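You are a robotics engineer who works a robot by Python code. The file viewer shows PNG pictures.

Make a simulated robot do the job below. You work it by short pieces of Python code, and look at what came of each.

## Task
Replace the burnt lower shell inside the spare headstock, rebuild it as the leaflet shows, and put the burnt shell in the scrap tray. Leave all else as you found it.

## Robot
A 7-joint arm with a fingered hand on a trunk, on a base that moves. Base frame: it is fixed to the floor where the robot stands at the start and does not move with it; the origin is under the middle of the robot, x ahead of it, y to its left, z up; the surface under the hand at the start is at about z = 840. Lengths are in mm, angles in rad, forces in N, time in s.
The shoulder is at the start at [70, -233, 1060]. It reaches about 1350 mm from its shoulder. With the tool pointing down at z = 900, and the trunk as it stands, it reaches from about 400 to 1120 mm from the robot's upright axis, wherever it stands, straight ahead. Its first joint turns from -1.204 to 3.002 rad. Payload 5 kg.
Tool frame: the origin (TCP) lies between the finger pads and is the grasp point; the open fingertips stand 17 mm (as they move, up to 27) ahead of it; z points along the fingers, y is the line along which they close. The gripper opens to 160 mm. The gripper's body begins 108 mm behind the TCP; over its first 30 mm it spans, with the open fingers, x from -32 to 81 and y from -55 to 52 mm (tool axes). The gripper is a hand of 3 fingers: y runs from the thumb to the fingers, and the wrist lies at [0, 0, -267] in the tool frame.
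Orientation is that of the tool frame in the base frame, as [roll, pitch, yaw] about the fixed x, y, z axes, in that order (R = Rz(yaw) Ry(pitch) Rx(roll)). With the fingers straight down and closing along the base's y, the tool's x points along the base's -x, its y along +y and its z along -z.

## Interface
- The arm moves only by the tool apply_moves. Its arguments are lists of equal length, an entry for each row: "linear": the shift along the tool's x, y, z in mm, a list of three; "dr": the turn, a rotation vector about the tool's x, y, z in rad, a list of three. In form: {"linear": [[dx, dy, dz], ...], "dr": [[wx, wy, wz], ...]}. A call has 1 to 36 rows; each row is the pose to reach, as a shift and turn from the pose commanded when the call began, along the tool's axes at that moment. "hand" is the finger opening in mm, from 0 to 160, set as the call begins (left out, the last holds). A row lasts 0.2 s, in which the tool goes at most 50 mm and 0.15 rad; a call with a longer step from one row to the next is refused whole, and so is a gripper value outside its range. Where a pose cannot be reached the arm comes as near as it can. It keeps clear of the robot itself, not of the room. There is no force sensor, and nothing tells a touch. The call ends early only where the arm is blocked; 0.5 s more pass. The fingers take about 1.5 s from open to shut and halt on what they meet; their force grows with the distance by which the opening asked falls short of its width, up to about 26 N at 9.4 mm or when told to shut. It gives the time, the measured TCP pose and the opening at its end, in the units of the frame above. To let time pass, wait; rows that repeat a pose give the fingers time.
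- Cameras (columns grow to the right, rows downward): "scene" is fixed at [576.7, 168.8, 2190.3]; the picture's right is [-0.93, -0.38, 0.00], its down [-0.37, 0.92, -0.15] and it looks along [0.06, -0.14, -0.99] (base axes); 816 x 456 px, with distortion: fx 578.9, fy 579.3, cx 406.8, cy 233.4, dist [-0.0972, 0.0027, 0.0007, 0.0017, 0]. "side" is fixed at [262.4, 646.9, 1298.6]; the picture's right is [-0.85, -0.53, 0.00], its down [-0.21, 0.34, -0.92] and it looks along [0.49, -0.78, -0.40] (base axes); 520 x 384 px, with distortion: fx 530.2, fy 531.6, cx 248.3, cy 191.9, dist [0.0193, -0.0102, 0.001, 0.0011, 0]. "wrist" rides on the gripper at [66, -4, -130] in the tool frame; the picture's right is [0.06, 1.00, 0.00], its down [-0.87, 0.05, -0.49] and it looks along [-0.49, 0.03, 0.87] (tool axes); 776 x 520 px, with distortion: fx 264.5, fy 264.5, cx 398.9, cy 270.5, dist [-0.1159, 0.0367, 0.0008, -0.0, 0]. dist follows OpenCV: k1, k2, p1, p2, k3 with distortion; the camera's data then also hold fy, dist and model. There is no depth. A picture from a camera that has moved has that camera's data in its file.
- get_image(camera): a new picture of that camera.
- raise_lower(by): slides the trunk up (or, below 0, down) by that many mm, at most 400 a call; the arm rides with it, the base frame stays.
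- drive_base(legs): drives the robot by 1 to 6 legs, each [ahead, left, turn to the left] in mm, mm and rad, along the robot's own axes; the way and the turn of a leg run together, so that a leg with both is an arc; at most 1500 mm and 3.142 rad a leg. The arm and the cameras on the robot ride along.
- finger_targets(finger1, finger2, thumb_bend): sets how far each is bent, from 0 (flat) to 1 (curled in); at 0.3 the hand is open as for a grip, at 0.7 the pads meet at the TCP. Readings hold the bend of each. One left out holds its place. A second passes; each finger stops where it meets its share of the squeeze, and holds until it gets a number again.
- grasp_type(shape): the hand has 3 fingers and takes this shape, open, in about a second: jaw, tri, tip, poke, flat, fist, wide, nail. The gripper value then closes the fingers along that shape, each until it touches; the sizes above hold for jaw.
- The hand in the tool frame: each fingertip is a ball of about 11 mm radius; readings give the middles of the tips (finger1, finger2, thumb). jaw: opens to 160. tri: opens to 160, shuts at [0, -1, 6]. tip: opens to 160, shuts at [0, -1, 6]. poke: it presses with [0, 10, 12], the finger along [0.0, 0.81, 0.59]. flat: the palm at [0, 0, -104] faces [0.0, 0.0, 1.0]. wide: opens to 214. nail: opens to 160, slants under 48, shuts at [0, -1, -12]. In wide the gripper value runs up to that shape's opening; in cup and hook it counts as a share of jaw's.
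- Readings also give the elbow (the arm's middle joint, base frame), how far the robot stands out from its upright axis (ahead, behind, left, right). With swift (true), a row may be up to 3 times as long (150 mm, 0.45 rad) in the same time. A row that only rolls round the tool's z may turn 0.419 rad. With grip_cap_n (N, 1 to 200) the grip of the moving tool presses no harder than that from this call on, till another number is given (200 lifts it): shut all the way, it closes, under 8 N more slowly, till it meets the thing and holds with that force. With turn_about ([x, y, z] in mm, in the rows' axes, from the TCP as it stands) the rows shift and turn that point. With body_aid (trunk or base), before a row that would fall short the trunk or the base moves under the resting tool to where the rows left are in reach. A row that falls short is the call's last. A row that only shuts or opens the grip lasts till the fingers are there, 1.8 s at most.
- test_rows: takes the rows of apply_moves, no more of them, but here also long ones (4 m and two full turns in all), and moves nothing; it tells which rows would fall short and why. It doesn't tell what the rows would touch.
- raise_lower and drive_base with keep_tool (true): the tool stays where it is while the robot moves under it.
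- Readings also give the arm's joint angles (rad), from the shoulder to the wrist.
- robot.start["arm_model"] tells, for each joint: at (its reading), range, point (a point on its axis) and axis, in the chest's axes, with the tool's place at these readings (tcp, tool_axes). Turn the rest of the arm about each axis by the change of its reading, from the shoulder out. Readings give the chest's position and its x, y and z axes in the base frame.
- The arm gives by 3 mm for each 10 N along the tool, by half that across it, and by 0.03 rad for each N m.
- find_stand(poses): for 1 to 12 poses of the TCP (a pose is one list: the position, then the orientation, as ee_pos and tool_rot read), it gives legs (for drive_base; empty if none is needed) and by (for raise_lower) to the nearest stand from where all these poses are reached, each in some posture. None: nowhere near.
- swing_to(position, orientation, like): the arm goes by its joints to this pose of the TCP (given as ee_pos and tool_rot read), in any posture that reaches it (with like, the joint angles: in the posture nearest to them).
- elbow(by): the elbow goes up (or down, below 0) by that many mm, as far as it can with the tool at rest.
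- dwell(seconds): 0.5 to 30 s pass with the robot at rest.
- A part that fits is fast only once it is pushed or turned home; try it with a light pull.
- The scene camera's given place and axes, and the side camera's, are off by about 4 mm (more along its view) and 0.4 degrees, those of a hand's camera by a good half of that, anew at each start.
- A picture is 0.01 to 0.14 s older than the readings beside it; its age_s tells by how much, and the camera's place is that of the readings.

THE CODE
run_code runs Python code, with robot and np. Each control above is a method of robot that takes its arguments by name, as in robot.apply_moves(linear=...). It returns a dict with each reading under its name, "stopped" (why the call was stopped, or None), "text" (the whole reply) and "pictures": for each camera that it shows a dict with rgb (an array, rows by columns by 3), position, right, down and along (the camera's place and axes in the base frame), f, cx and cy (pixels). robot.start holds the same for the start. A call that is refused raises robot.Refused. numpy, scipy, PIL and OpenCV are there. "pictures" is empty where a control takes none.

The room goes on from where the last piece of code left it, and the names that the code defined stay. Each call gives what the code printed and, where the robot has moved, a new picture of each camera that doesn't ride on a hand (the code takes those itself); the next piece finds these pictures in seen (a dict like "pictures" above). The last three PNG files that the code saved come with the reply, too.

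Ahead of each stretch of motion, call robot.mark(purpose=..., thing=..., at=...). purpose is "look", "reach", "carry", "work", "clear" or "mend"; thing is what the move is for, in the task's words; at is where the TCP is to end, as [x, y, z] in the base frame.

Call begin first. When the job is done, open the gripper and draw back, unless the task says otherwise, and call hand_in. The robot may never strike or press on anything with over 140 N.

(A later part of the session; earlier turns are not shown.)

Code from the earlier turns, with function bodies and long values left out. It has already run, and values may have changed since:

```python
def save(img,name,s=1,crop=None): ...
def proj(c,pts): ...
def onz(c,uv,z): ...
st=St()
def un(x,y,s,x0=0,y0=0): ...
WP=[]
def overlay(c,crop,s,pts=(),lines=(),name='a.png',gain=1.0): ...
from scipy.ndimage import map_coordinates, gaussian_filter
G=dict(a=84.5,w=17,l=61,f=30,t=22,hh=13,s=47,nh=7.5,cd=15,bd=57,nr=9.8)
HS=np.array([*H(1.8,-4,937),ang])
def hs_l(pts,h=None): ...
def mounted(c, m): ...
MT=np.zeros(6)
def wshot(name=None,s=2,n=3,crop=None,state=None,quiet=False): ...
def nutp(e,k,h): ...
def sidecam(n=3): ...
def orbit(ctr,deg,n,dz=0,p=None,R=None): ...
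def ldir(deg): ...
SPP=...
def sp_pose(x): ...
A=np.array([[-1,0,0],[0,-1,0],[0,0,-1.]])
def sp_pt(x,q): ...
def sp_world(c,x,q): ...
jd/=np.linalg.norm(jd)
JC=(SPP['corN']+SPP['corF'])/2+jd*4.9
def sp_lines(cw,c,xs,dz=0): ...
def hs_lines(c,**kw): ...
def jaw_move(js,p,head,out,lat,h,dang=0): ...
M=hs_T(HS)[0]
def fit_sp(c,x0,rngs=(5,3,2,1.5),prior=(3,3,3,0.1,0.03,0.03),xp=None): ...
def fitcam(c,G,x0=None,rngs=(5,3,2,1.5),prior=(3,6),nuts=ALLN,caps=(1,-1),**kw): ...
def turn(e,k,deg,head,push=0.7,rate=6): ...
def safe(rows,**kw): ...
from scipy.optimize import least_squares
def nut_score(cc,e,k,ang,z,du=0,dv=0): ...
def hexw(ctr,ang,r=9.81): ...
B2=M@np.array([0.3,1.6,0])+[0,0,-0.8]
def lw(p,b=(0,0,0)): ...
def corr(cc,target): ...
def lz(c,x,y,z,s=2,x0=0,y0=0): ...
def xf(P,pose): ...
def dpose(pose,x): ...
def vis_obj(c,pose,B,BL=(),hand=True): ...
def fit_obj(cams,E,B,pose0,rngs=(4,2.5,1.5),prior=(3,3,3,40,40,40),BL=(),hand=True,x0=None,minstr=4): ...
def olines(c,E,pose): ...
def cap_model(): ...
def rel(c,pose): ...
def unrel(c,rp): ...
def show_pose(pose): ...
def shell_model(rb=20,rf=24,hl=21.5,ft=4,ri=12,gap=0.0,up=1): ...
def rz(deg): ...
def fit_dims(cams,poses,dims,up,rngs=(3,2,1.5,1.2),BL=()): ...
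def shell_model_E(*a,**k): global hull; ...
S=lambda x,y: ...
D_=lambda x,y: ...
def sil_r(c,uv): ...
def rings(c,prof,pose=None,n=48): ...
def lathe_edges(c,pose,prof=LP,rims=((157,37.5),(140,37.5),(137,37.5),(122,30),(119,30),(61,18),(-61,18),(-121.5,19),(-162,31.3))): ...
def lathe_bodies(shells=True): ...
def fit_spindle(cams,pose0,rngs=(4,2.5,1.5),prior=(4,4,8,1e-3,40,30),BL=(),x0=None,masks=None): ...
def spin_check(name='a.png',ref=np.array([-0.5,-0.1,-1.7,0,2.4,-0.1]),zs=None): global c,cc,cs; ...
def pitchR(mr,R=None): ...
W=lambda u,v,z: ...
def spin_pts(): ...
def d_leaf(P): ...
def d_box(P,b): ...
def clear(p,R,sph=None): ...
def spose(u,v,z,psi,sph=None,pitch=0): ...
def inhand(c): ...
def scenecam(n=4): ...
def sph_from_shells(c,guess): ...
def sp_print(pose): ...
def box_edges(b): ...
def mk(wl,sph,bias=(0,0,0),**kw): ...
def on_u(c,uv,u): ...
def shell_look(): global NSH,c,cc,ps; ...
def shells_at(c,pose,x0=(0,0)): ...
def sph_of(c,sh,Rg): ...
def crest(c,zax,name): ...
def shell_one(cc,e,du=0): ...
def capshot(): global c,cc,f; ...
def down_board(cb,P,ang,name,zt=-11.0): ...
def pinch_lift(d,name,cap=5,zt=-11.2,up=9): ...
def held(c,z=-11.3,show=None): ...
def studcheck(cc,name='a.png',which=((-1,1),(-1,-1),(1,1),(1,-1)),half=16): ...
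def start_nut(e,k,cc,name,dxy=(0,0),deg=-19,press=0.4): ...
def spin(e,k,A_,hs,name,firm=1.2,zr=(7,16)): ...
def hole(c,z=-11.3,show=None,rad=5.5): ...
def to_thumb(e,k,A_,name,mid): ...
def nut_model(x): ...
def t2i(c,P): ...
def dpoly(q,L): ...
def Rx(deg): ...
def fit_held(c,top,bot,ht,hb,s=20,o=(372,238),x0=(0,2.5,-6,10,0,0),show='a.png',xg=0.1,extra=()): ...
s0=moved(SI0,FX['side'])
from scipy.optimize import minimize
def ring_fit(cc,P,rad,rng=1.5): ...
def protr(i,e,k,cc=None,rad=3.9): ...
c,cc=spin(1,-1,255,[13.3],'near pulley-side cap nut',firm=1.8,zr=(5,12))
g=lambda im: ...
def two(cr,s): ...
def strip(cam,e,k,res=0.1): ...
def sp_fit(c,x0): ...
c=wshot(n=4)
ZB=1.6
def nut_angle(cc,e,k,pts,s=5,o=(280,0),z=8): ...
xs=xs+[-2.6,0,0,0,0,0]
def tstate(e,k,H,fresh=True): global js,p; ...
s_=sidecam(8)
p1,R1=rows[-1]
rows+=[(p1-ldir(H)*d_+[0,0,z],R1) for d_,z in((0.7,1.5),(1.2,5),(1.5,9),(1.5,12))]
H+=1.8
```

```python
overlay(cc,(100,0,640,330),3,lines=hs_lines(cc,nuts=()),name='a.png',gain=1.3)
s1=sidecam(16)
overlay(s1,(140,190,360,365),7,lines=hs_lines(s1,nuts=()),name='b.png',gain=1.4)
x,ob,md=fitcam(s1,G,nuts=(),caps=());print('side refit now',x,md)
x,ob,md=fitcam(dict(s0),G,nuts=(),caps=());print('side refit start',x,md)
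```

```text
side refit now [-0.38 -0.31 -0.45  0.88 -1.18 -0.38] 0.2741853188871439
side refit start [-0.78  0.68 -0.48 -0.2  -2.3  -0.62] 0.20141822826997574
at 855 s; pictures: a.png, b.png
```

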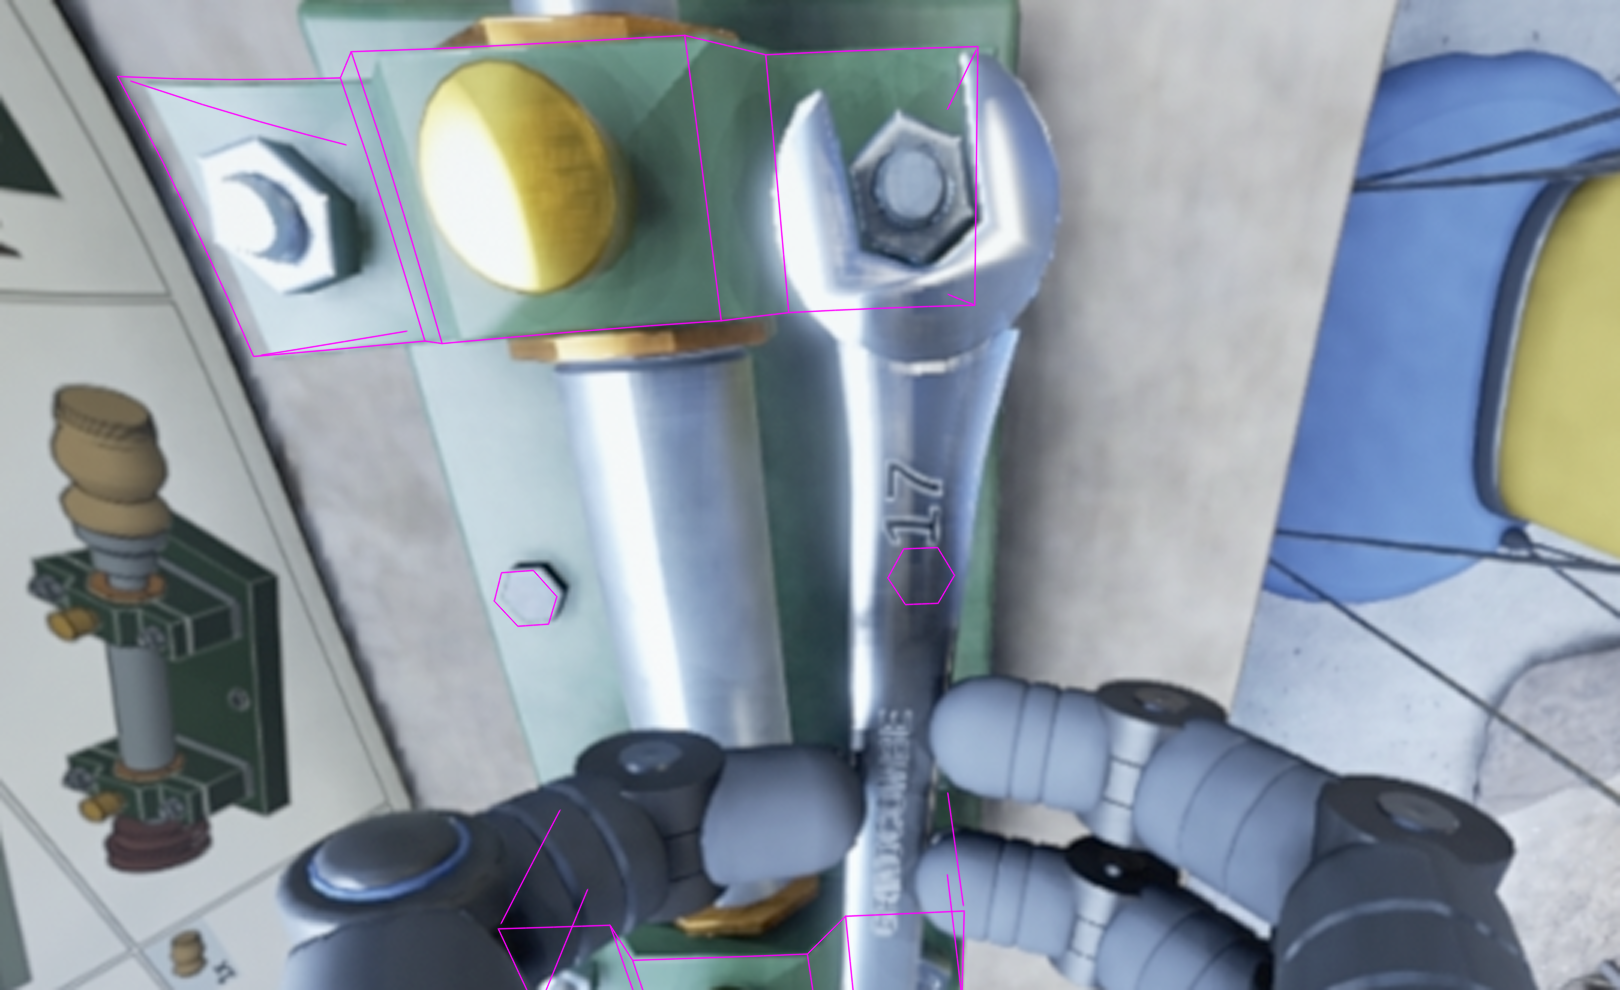

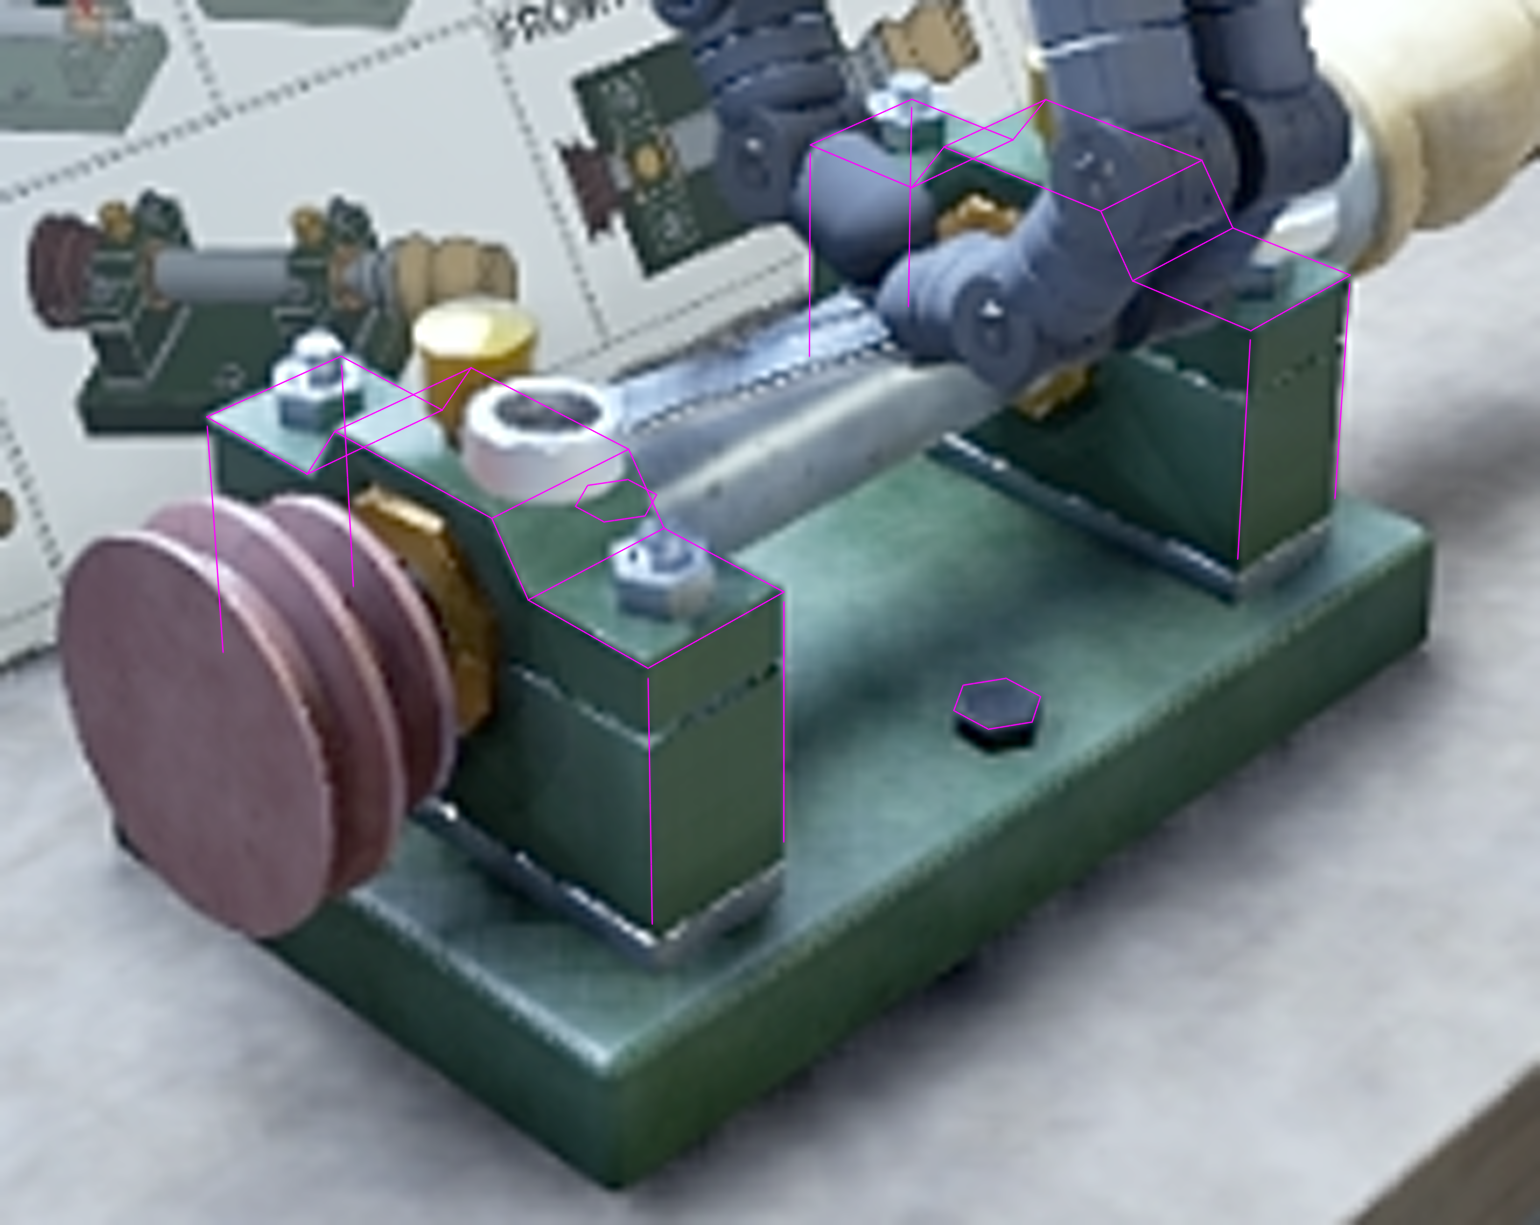

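```python
def gap(e,k,a0,show=True,rng=3.0,z=8):
    "jaw relative to the nut as seen in the same picture (kinematic camera)"
    cam=c
    x,y=proj(cam,[nutp(e,k,z)])[0]
    nut_score(cam,1,1,0,8) if 'gm' not in cam else None
    jm=lambda uv:((uv[:,1]>1.5)&(uv[:,1]<515)).astype(float)
    def f(x):
        ctr=nutp(e,k,z)+M[:,0]*x[1]+M[:,1]*x[2];H_=hexw(ctr,x[0]+30);sc=0
        for i in range(6):
            P=np.linspace(H_[i],H_[i+1],9)[1:-1];uv=proj(cam,P);t=uv[-1]-uv[0];t/=np.linalg.norm(t);n=np.array([-t[1],t[0]])
            gg=np.array([map_coordinates(cam['gx'][j],[uv[:,1],uv[:,0]],order=1)*n[0]+map_coordinates(cam['gy'][j],[uv[:,1],uv[:,0]],order=1)*n[1] for j in range(3)])*jm(uv)
            sc+=np.sqrt(min(np.linalg.norm(gg.mean(1)),45)+1e-9)
        Q=np.array([ctr+ldir(t)*5.5 for t in range(0,360,15)]);uv=proj(cam,Q)
        sc+=1.5*np.mean(np.sqrt(np.hypot(map_coordinates(cam['gx'][1],[uv[:,1],uv[:,0]],order=1),map_coordinates(cam['gy'][1],[uv[:,1],uv[:,0]],order=1)))*jm(uv))
        return -sc
    g_=np.arange(-rng,rng+.1,0.75);best=sorted((f([a,u,v]),a,u,v) for a in np.arange(a0-12,a0+12.1,4) for u in g_ for v in g_)[:4]
    r=min((minimize(f,b[1:],method='Nelder-Mead',options=dict(initial_simplex=np.array(b[1:])+np.array([[0,0,0],[2,0,0],[0,.4,0],[0,0,.4]]),xatol=.02,fatol=.01)) for b in best),key=lambda r:r.fun)
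    P=nutp(e,k,z)+M[:,0]*r.x[1]+M[:,1]*r.x[2];a=r.x[0]%60
    pj=sp_world(cam,xs,JC);dv=cam['R']@sp_pose(xs)[0]@A@jd;hh=np.degrees(np.arctan2(dv[1],dv[0])-HS[3])%360
    head=hh+((a+30-hh+30)%60-30);d=pj-P
    js=np.array([-d@ldir(head),d@ldir(head+90),pj[2]-HS[2]+ZB,hh-head])
    print('  nut flats %.1f (score %.0f, off %s) -> jaw heading wanted %.1f; out, lat, h, angle'%(a,-r.fun,np.round(r.x[1:],1),head),np.round(js,2),'ee z %.1f'%(st.last['ee_pos'][2]-HS[2]))
    if show: overlay(cam,(300,0,490,120),6,lines=[proj(cam,hexw(P,a+30))]+sp_lines(cam,cam,xs)[:2],name='a.png',gain=0.9)
    return js,pj,head,P
def spshot(n=4):
    global c,xs
    c=wshot(n=n,quiet=True)
    c['sm']=[gaussian_filter(c['rgb'][...,k_].astype(float),0.5) for k_ in range(3)]
    best=None
    for dx in([0,0,0,0,0,0],[0,2,0,0,0,.02],[0,-2,0,0,0,-.02],[-2,0,0,0,0,0],[2,0,0,0,0,0],[-4,0,0,0,0,0],[-6,0,0,0,0,0]):
        x_,uv,ln,md=fit_sp(c,xs+dx,rngs=(3,2,1.5),prior=(4,2,0.7,0.02,0.006,0.02),xp=xs)
        if best is None or md/len(uv)<best[0]: best=(md/len(uv),x_,md,len(uv))
    xs=best[1];print('spanner in hand',np.round(xs[:3],2),np.round(np.degrees(xs[3:]),2),round(best[2],2),best[3],st.last['fingertips'])
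c=mounted(WP[-1],MT);js,pj,head,P=gap(-1,-1,40)
H2=head+60
t1=jaw_move(js,pj,head,4,0,js[2]);rows=orbit(P,60,10,p=t1[0],R=t1[1])
back=np.linspace(0,1,11)[1:]**1.5
rows=[(p_-ldir(head+6*(i+1))*14*b_,R_) for i,((p_,R_),b_) in enumerate(zip(rows,back))]
pl,Rl=rows[-1];dz=15.9-(st.last['ee_pos'][2]-HS[2])-1.0
rows+=[(pl+[0,0,dz*f_],Rl) for f_ in(0.35,0.75,1)]
robot.mark(purpose='work',thing='spanner on the near chuck-side cap nut',at=rows[-1][0].tolist())
safe(rows,quiet=True)
spshot();js,pj,head,P=gap(-1,-1,40)
```

```text
nut flats 40.9 (score 42, off [ 2.2 -2.2]) -> jaw heading wanted 190.9; out, lat, h, angle [ 1.63  0.14 17.32  0.02] ee z 26.2
spanner in hand [91.76 -1.48  1.49] [1.62 1.42 0.42] 0.45 178 [[14.2, 18.8, -7.1], [-15.0, 2.5, -18.1], [-0.3, -9.1, -18.7]]
  nut flats 50.9 (score 28, off [-0.7 -0.4]) -> jaw heading wanted 260.9; out, lat, h, angle [ 18.36   3.81   7.11 -11.32] ee z 14.1
at 858 s; pictures: scene, side, a.png
```

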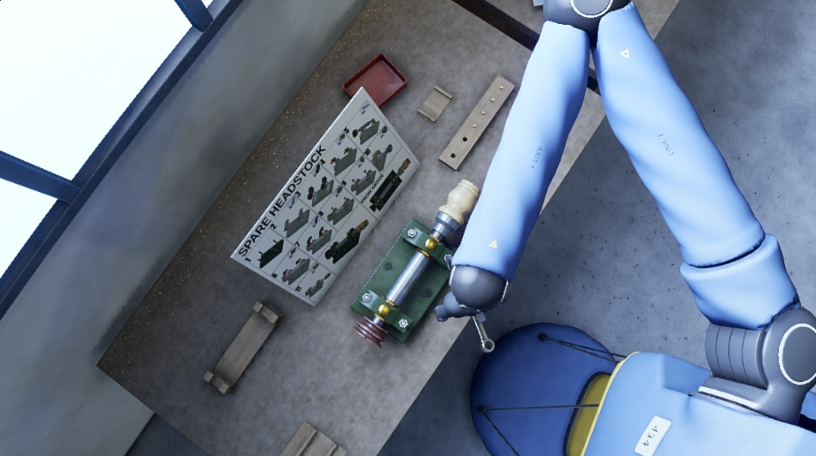

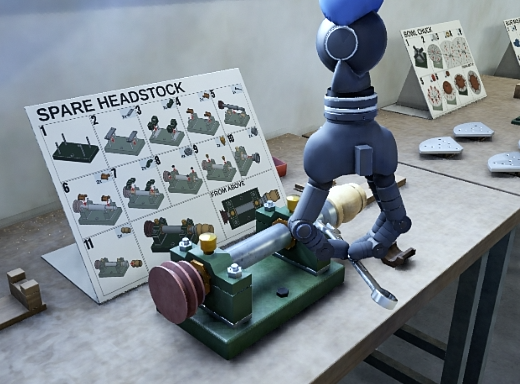

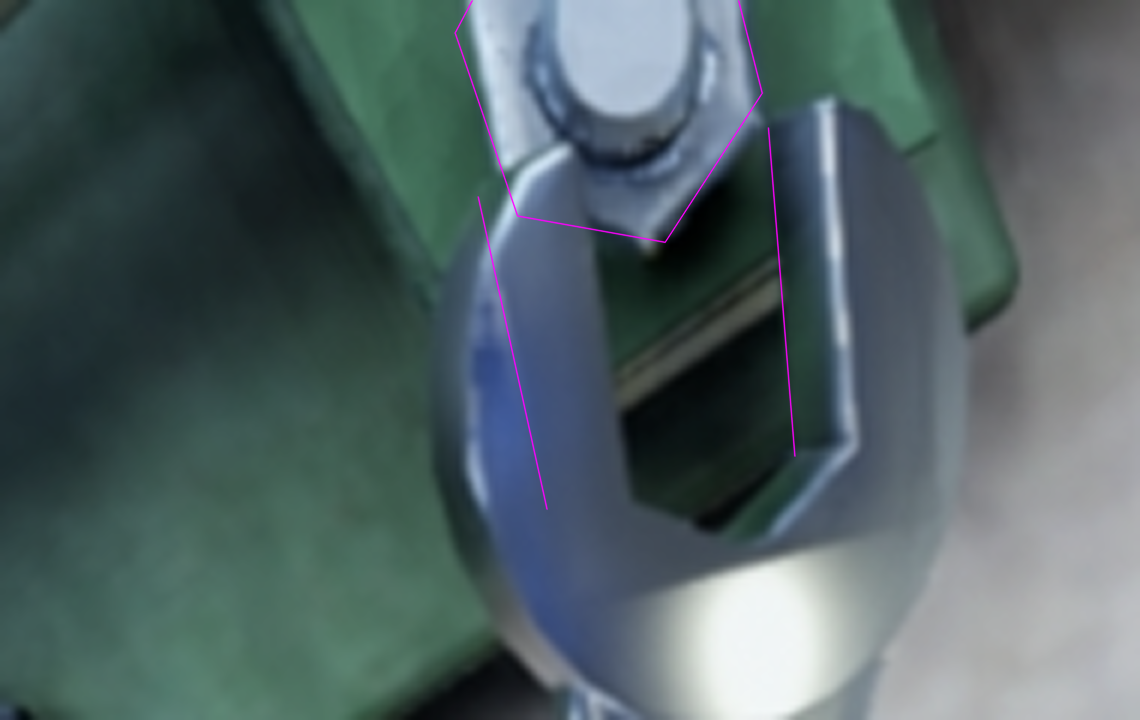

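```python
c=wshot(n=8)
save((255*(c['rgb']/255.)**(1/1.3)).astype(np.uint8),'a.png',3,(230,0,580,440))
s1=sidecam(16);save((255*(s1['rgb']/255.)**(1/1.4)).astype(np.uint8),'b.png',9,(270,195,420,325))
sc=scenecam(8);save(sc['rgb'],'c.png',8,(410,240,520,365))
print(st.last['text'])
```

```text
pic 299 tcp local [ -28.05 -141.35   16.47] off cmd [-0.63  1.4  -0.55] rot [-1.9 -3.1  0.6]
t: 858.2
ee_pos: [457.7, 92.3, 949.1]
tool_rot: [3.107, 0.101, -0.826]
opening: 4.5
shape: nail
bend: [0.7, 0.79, 0.91]
fingertips: [[14.2, 18.8, -7.1], [-15.0, 2.5, -18.1], [-0.3, -9.1, -18.7]]
joint angles: [1.838, 0.702, -2.039, 2.429, -1.171, 0.002, -0.656]
elbow: [500.8, -321.6, 1456.6]
joints allow a turn about the tool's z of: [3.665, -2.269]
trunk travel left (down, up): [-744.0, 196.0]
robot x, y, heading: [-10.8, 250.3, 0.001]
stands out: [597.0, 280.0, 280.0, 670.0]
chest position: [-3.8, 243.2, 1355.5]
chest axes: [[1.0, -0.0014, -0.0041], [0.0015, 1.0, 0.0039], [0.0041, -0.0039, 1.0]]
at 858 s; pictures: a.png, b.png, c.png
```

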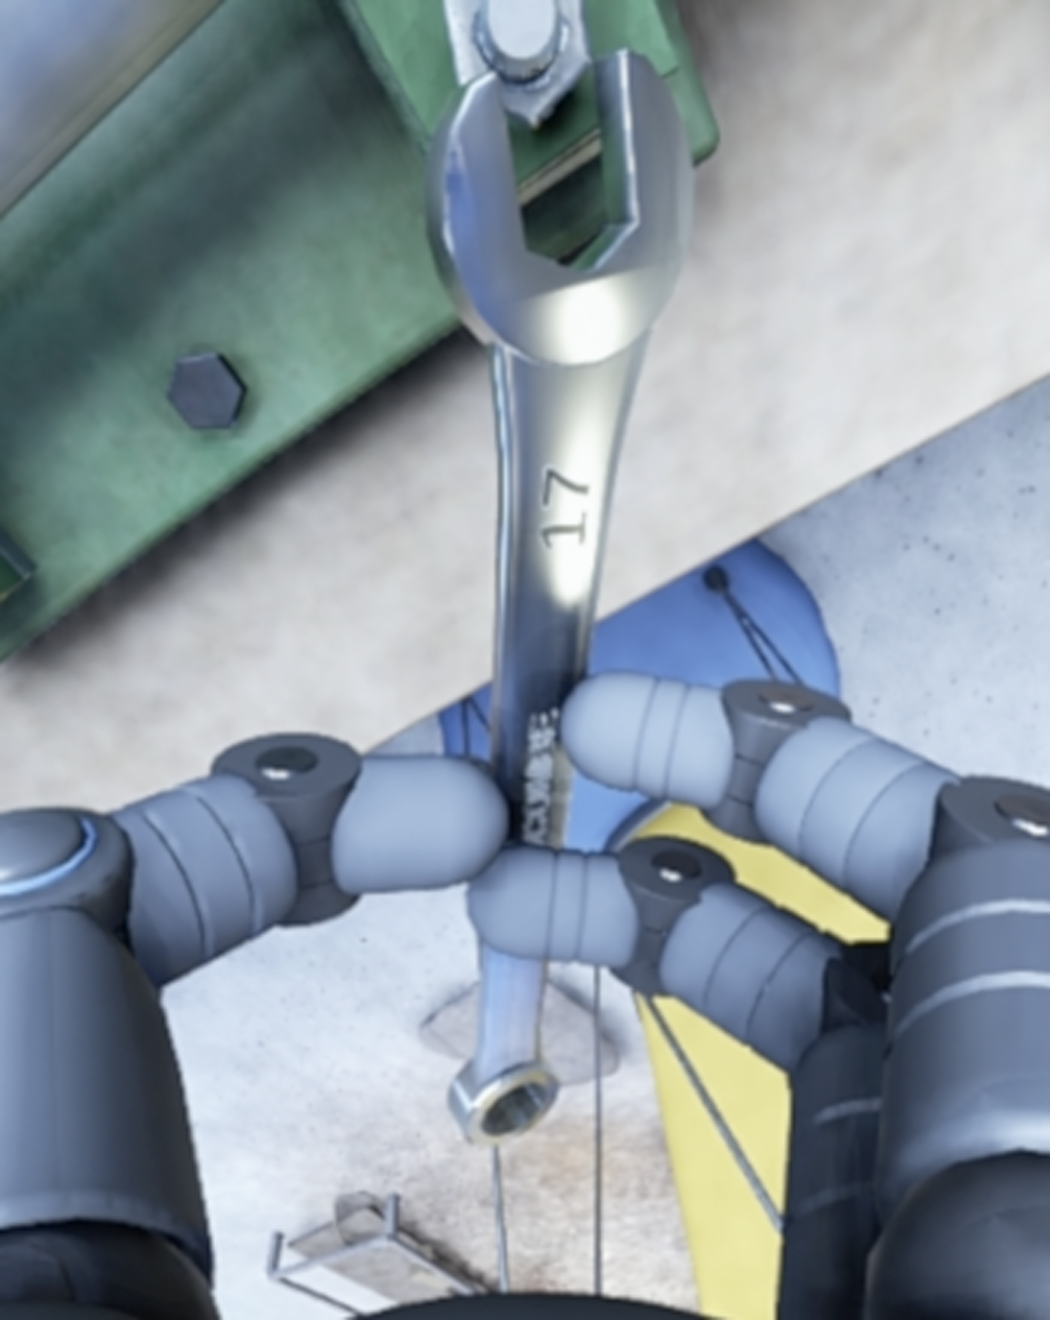

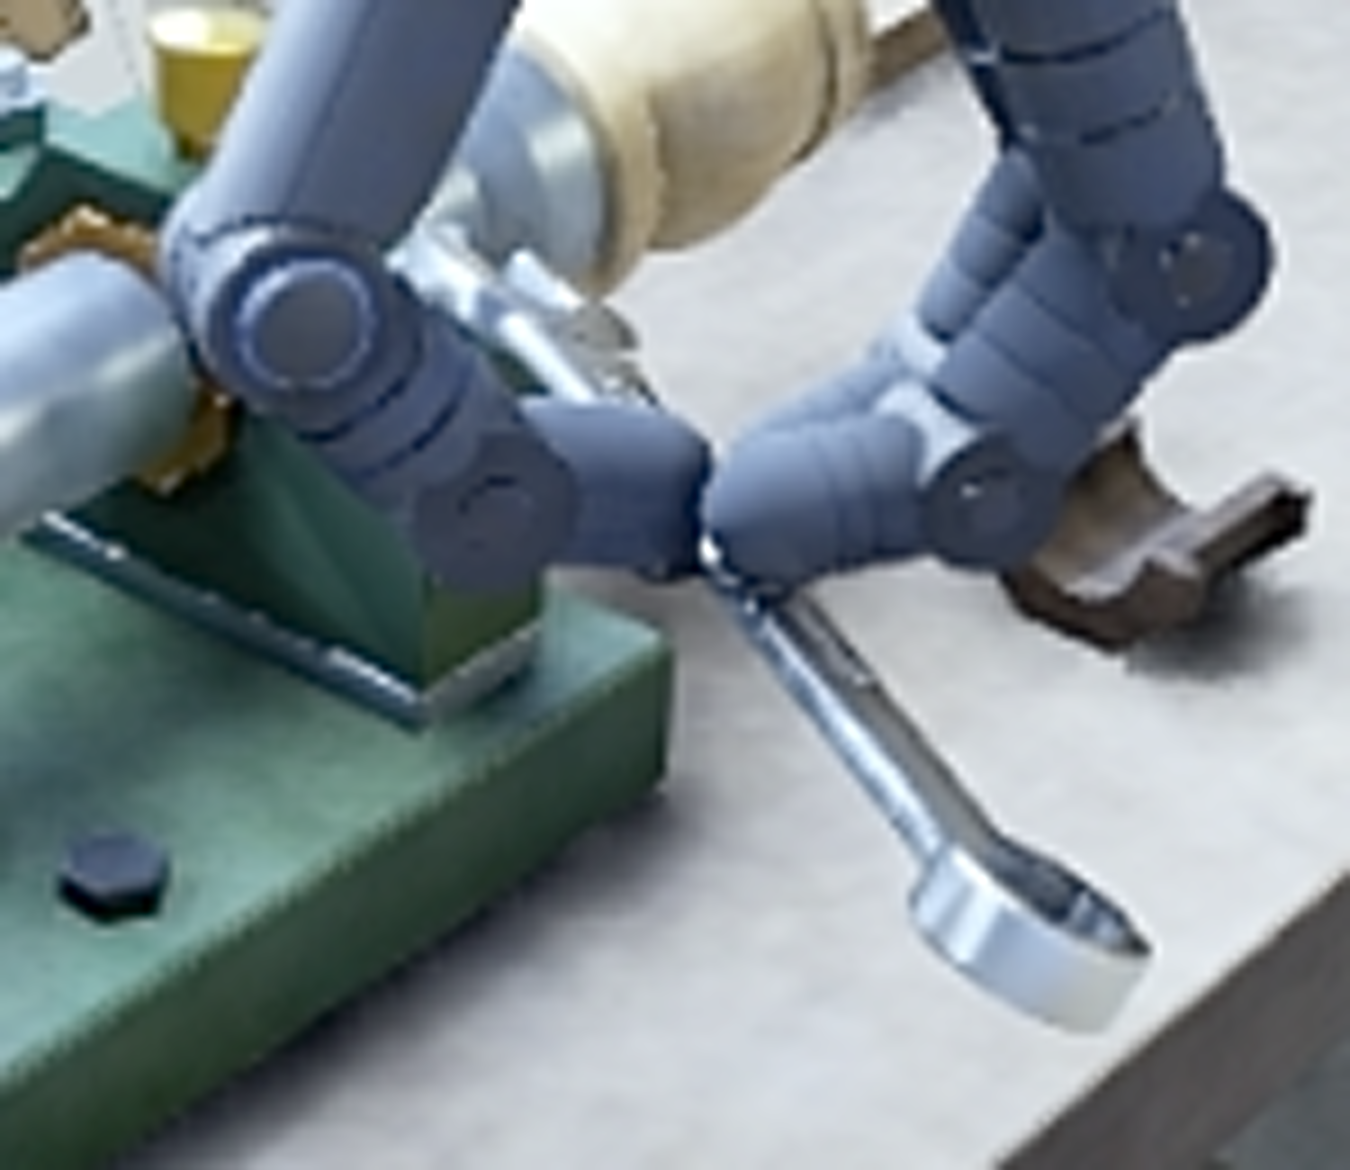

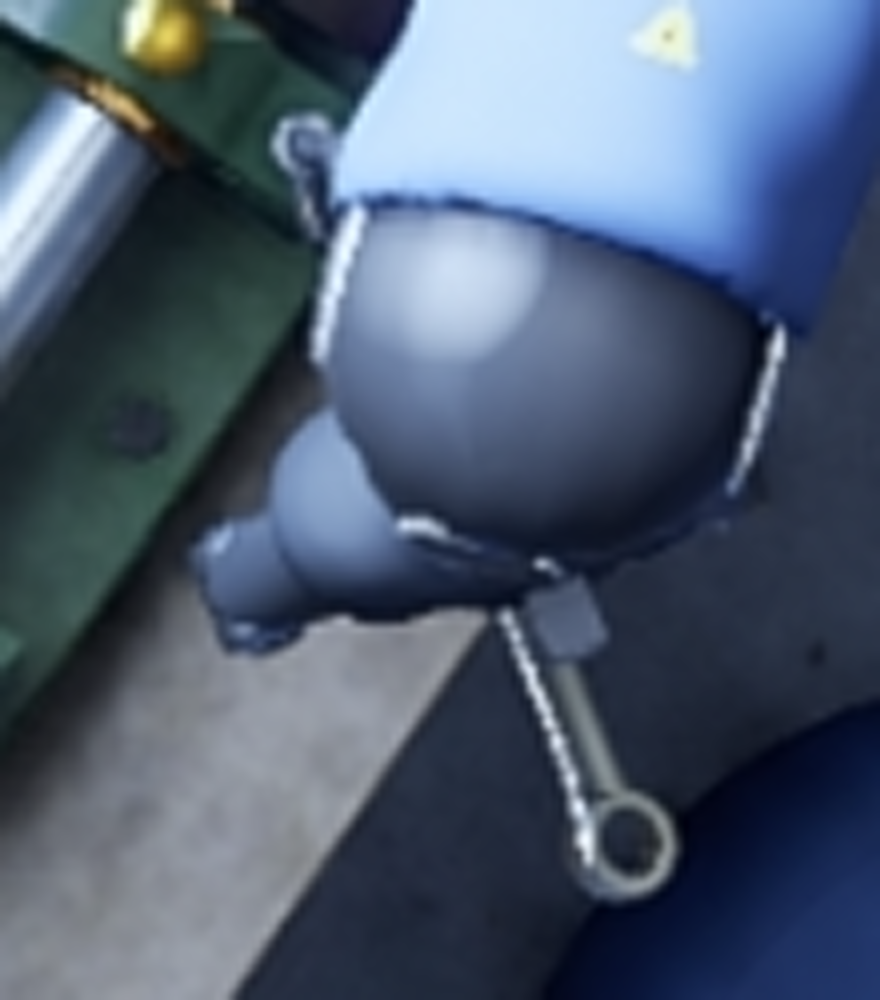

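```python
print({k_:np.round(v_,1) for k_,v_ in SPP.items()})
ob={'tipN':(627,53),'corN':(637,220),'tipF':(500,72),'corF':(525,252),'ring':(511,1105)}
obs={'ring':(1052,893),'tipN':(522,256)}
def f(x):
    out=[]
    for k_,(a_,b_) in ob.items(): out+=list(proj(c,[sp_world(c,x,SPP[k_])])[0]-un(a_,b_,3,230,0))
    for k_,(a_,b_) in obs.items(): out+=list(0.7*(proj(s1,[sp_world(c,x,SPP[k_])])[0]-un(a_,b_,9,270,195)))
    return out
r_=least_squares(f,[91,0,-2,0.5,0.05,0]);xr=r_.x;print(np.round(xr[:3],1),np.round(np.degrees(xr[3:]),1),np.round(r_.fun,1))
for k_ in ob: print(k_,hs_l(sp_world(c,xr,SPP[k_])))
print('shaft centre at tool x=0',sp_pt(xr,[-480+xr[0],188,-82.7]),'x=15',sp_pt(xr,[-480+xr[0]-15,188,-82.7]))
overlay(c,(230,0,580,440),3,lines=sp_lines(c,c,xr),name='a.png',gain=1.3)
overlay(s1,(270,195,420,325),9,lines=sp_lines(c,s1,xr),name='b.png',gain=1.4)
print('edge',[hs_l(onz(s1,un(a_,b_,9,270,195),HS[2]-94.5)) for a_,b_ in((1350,872),(1000,1168))])
```

```text
{'tipN': array([-495.5,  184. ,  -79.3]), 'tipF': array([-490.5,  202.5,  -79.3]), 'corN': array([-477.4,  180.1,  -79.3]), 'corF': array([-472.8,  197. ,  -79.3]), 'sh': array([-463.7,  173. ,  -81. ]), 'one': array([-433.6,  187.1,  -80. ]), 'ring': array([-295.9,  188.9,  -78.2]), 'back': array([-458.8,  189.5,  -79.3]), 'G': array([-354.4,  188. ,  -80. ]), 'E': array([-401.2,  187.9,  -80. ])}
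[92.1  2.  -4.3] [30.   3.  -1.4] [ 0.3 -0.3 -0.7  1.1 -0.8  0.4  1.1 -1.1  0.2 -0.1 -0.5 -0.1  0.5 -0.4]
tipN [-96.41 -57.74  10.91]
corN [-89.07 -74.74   9.88]
tipF [-80.29 -52.43  19.85]
corF [-74.34 -69.85  18.06]
ring [  18.67 -220.48   23.27]
shaft centre at tool x=0 [0.22 4.4  1.92] x=15 [15.2   4.25  1.08]
edge [array([-180.28, -171.  ,  -94.5 ]), array([ -71.69, -171.47,  -94.5 ])]
at 858 s; pictures: a.png, b.png
```

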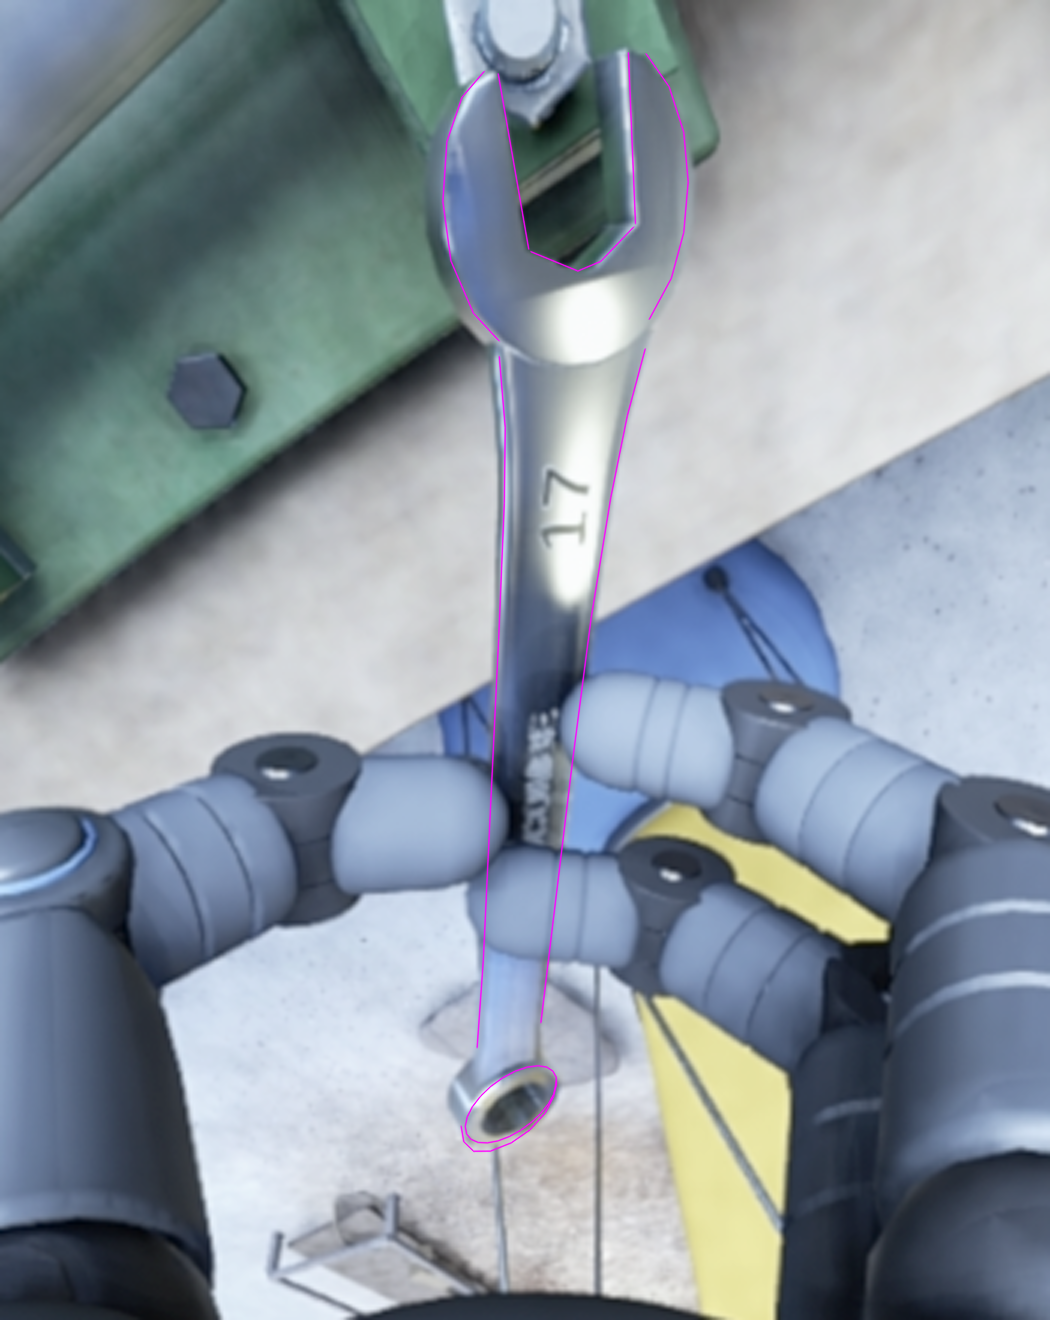

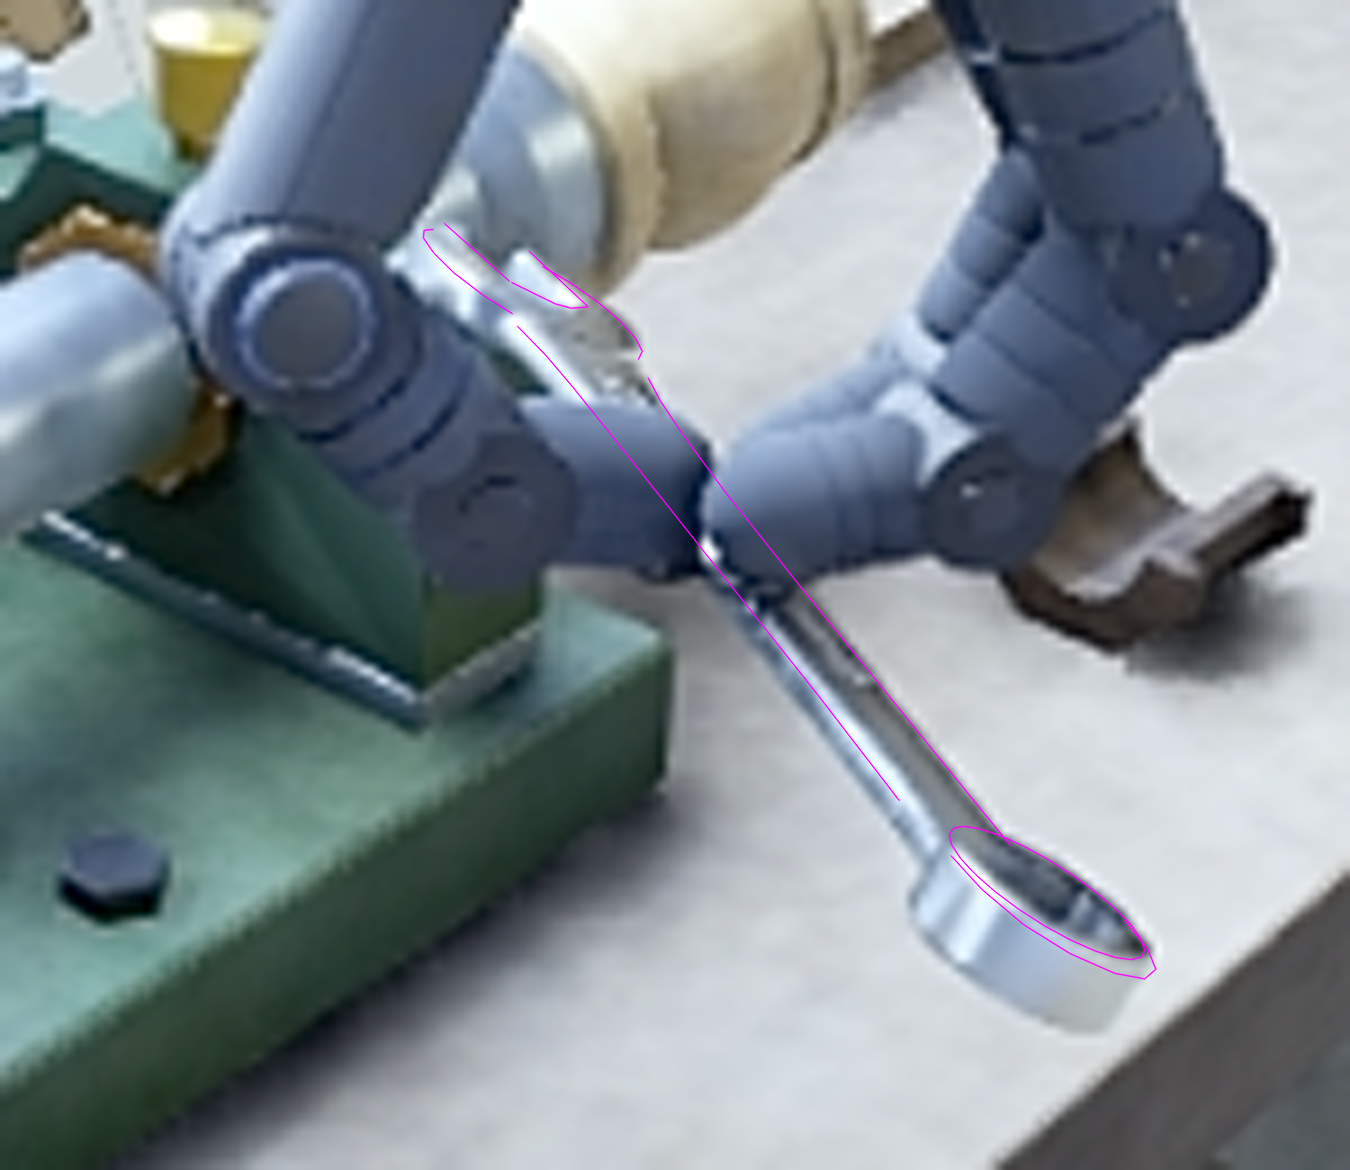

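```python
import inspect
import PIL.Image as Image
c=wshot(quiet=True)
Image.fromarray(c['rgb'].astype(np.uint8)).resize((1552,1040),Image.LANCZOS).save('w.png')
sd=robot.get_image(camera='side')['pictures']['side']
Image.fromarray(sd['rgb'].astype(np.uint8)).resize((1560,1152),Image.LANCZOS).save('s.png')
sc=robot.get_image(camera='scene')['pictures']['scene']
Image.fromarray(sc['rgb'].astype(np.uint8)).resize((1632,912),Image.LANCZOS).save('t.png')
print(hs_l(st.p), B2, HS)
```

```text
[ -27.41 -142.75   17.03] [ 1.63 -0.05 -0.8 ] [604.27  87.28 935.05   1.35]
at 858 s; pictures: w.png, s.png, t.png
```

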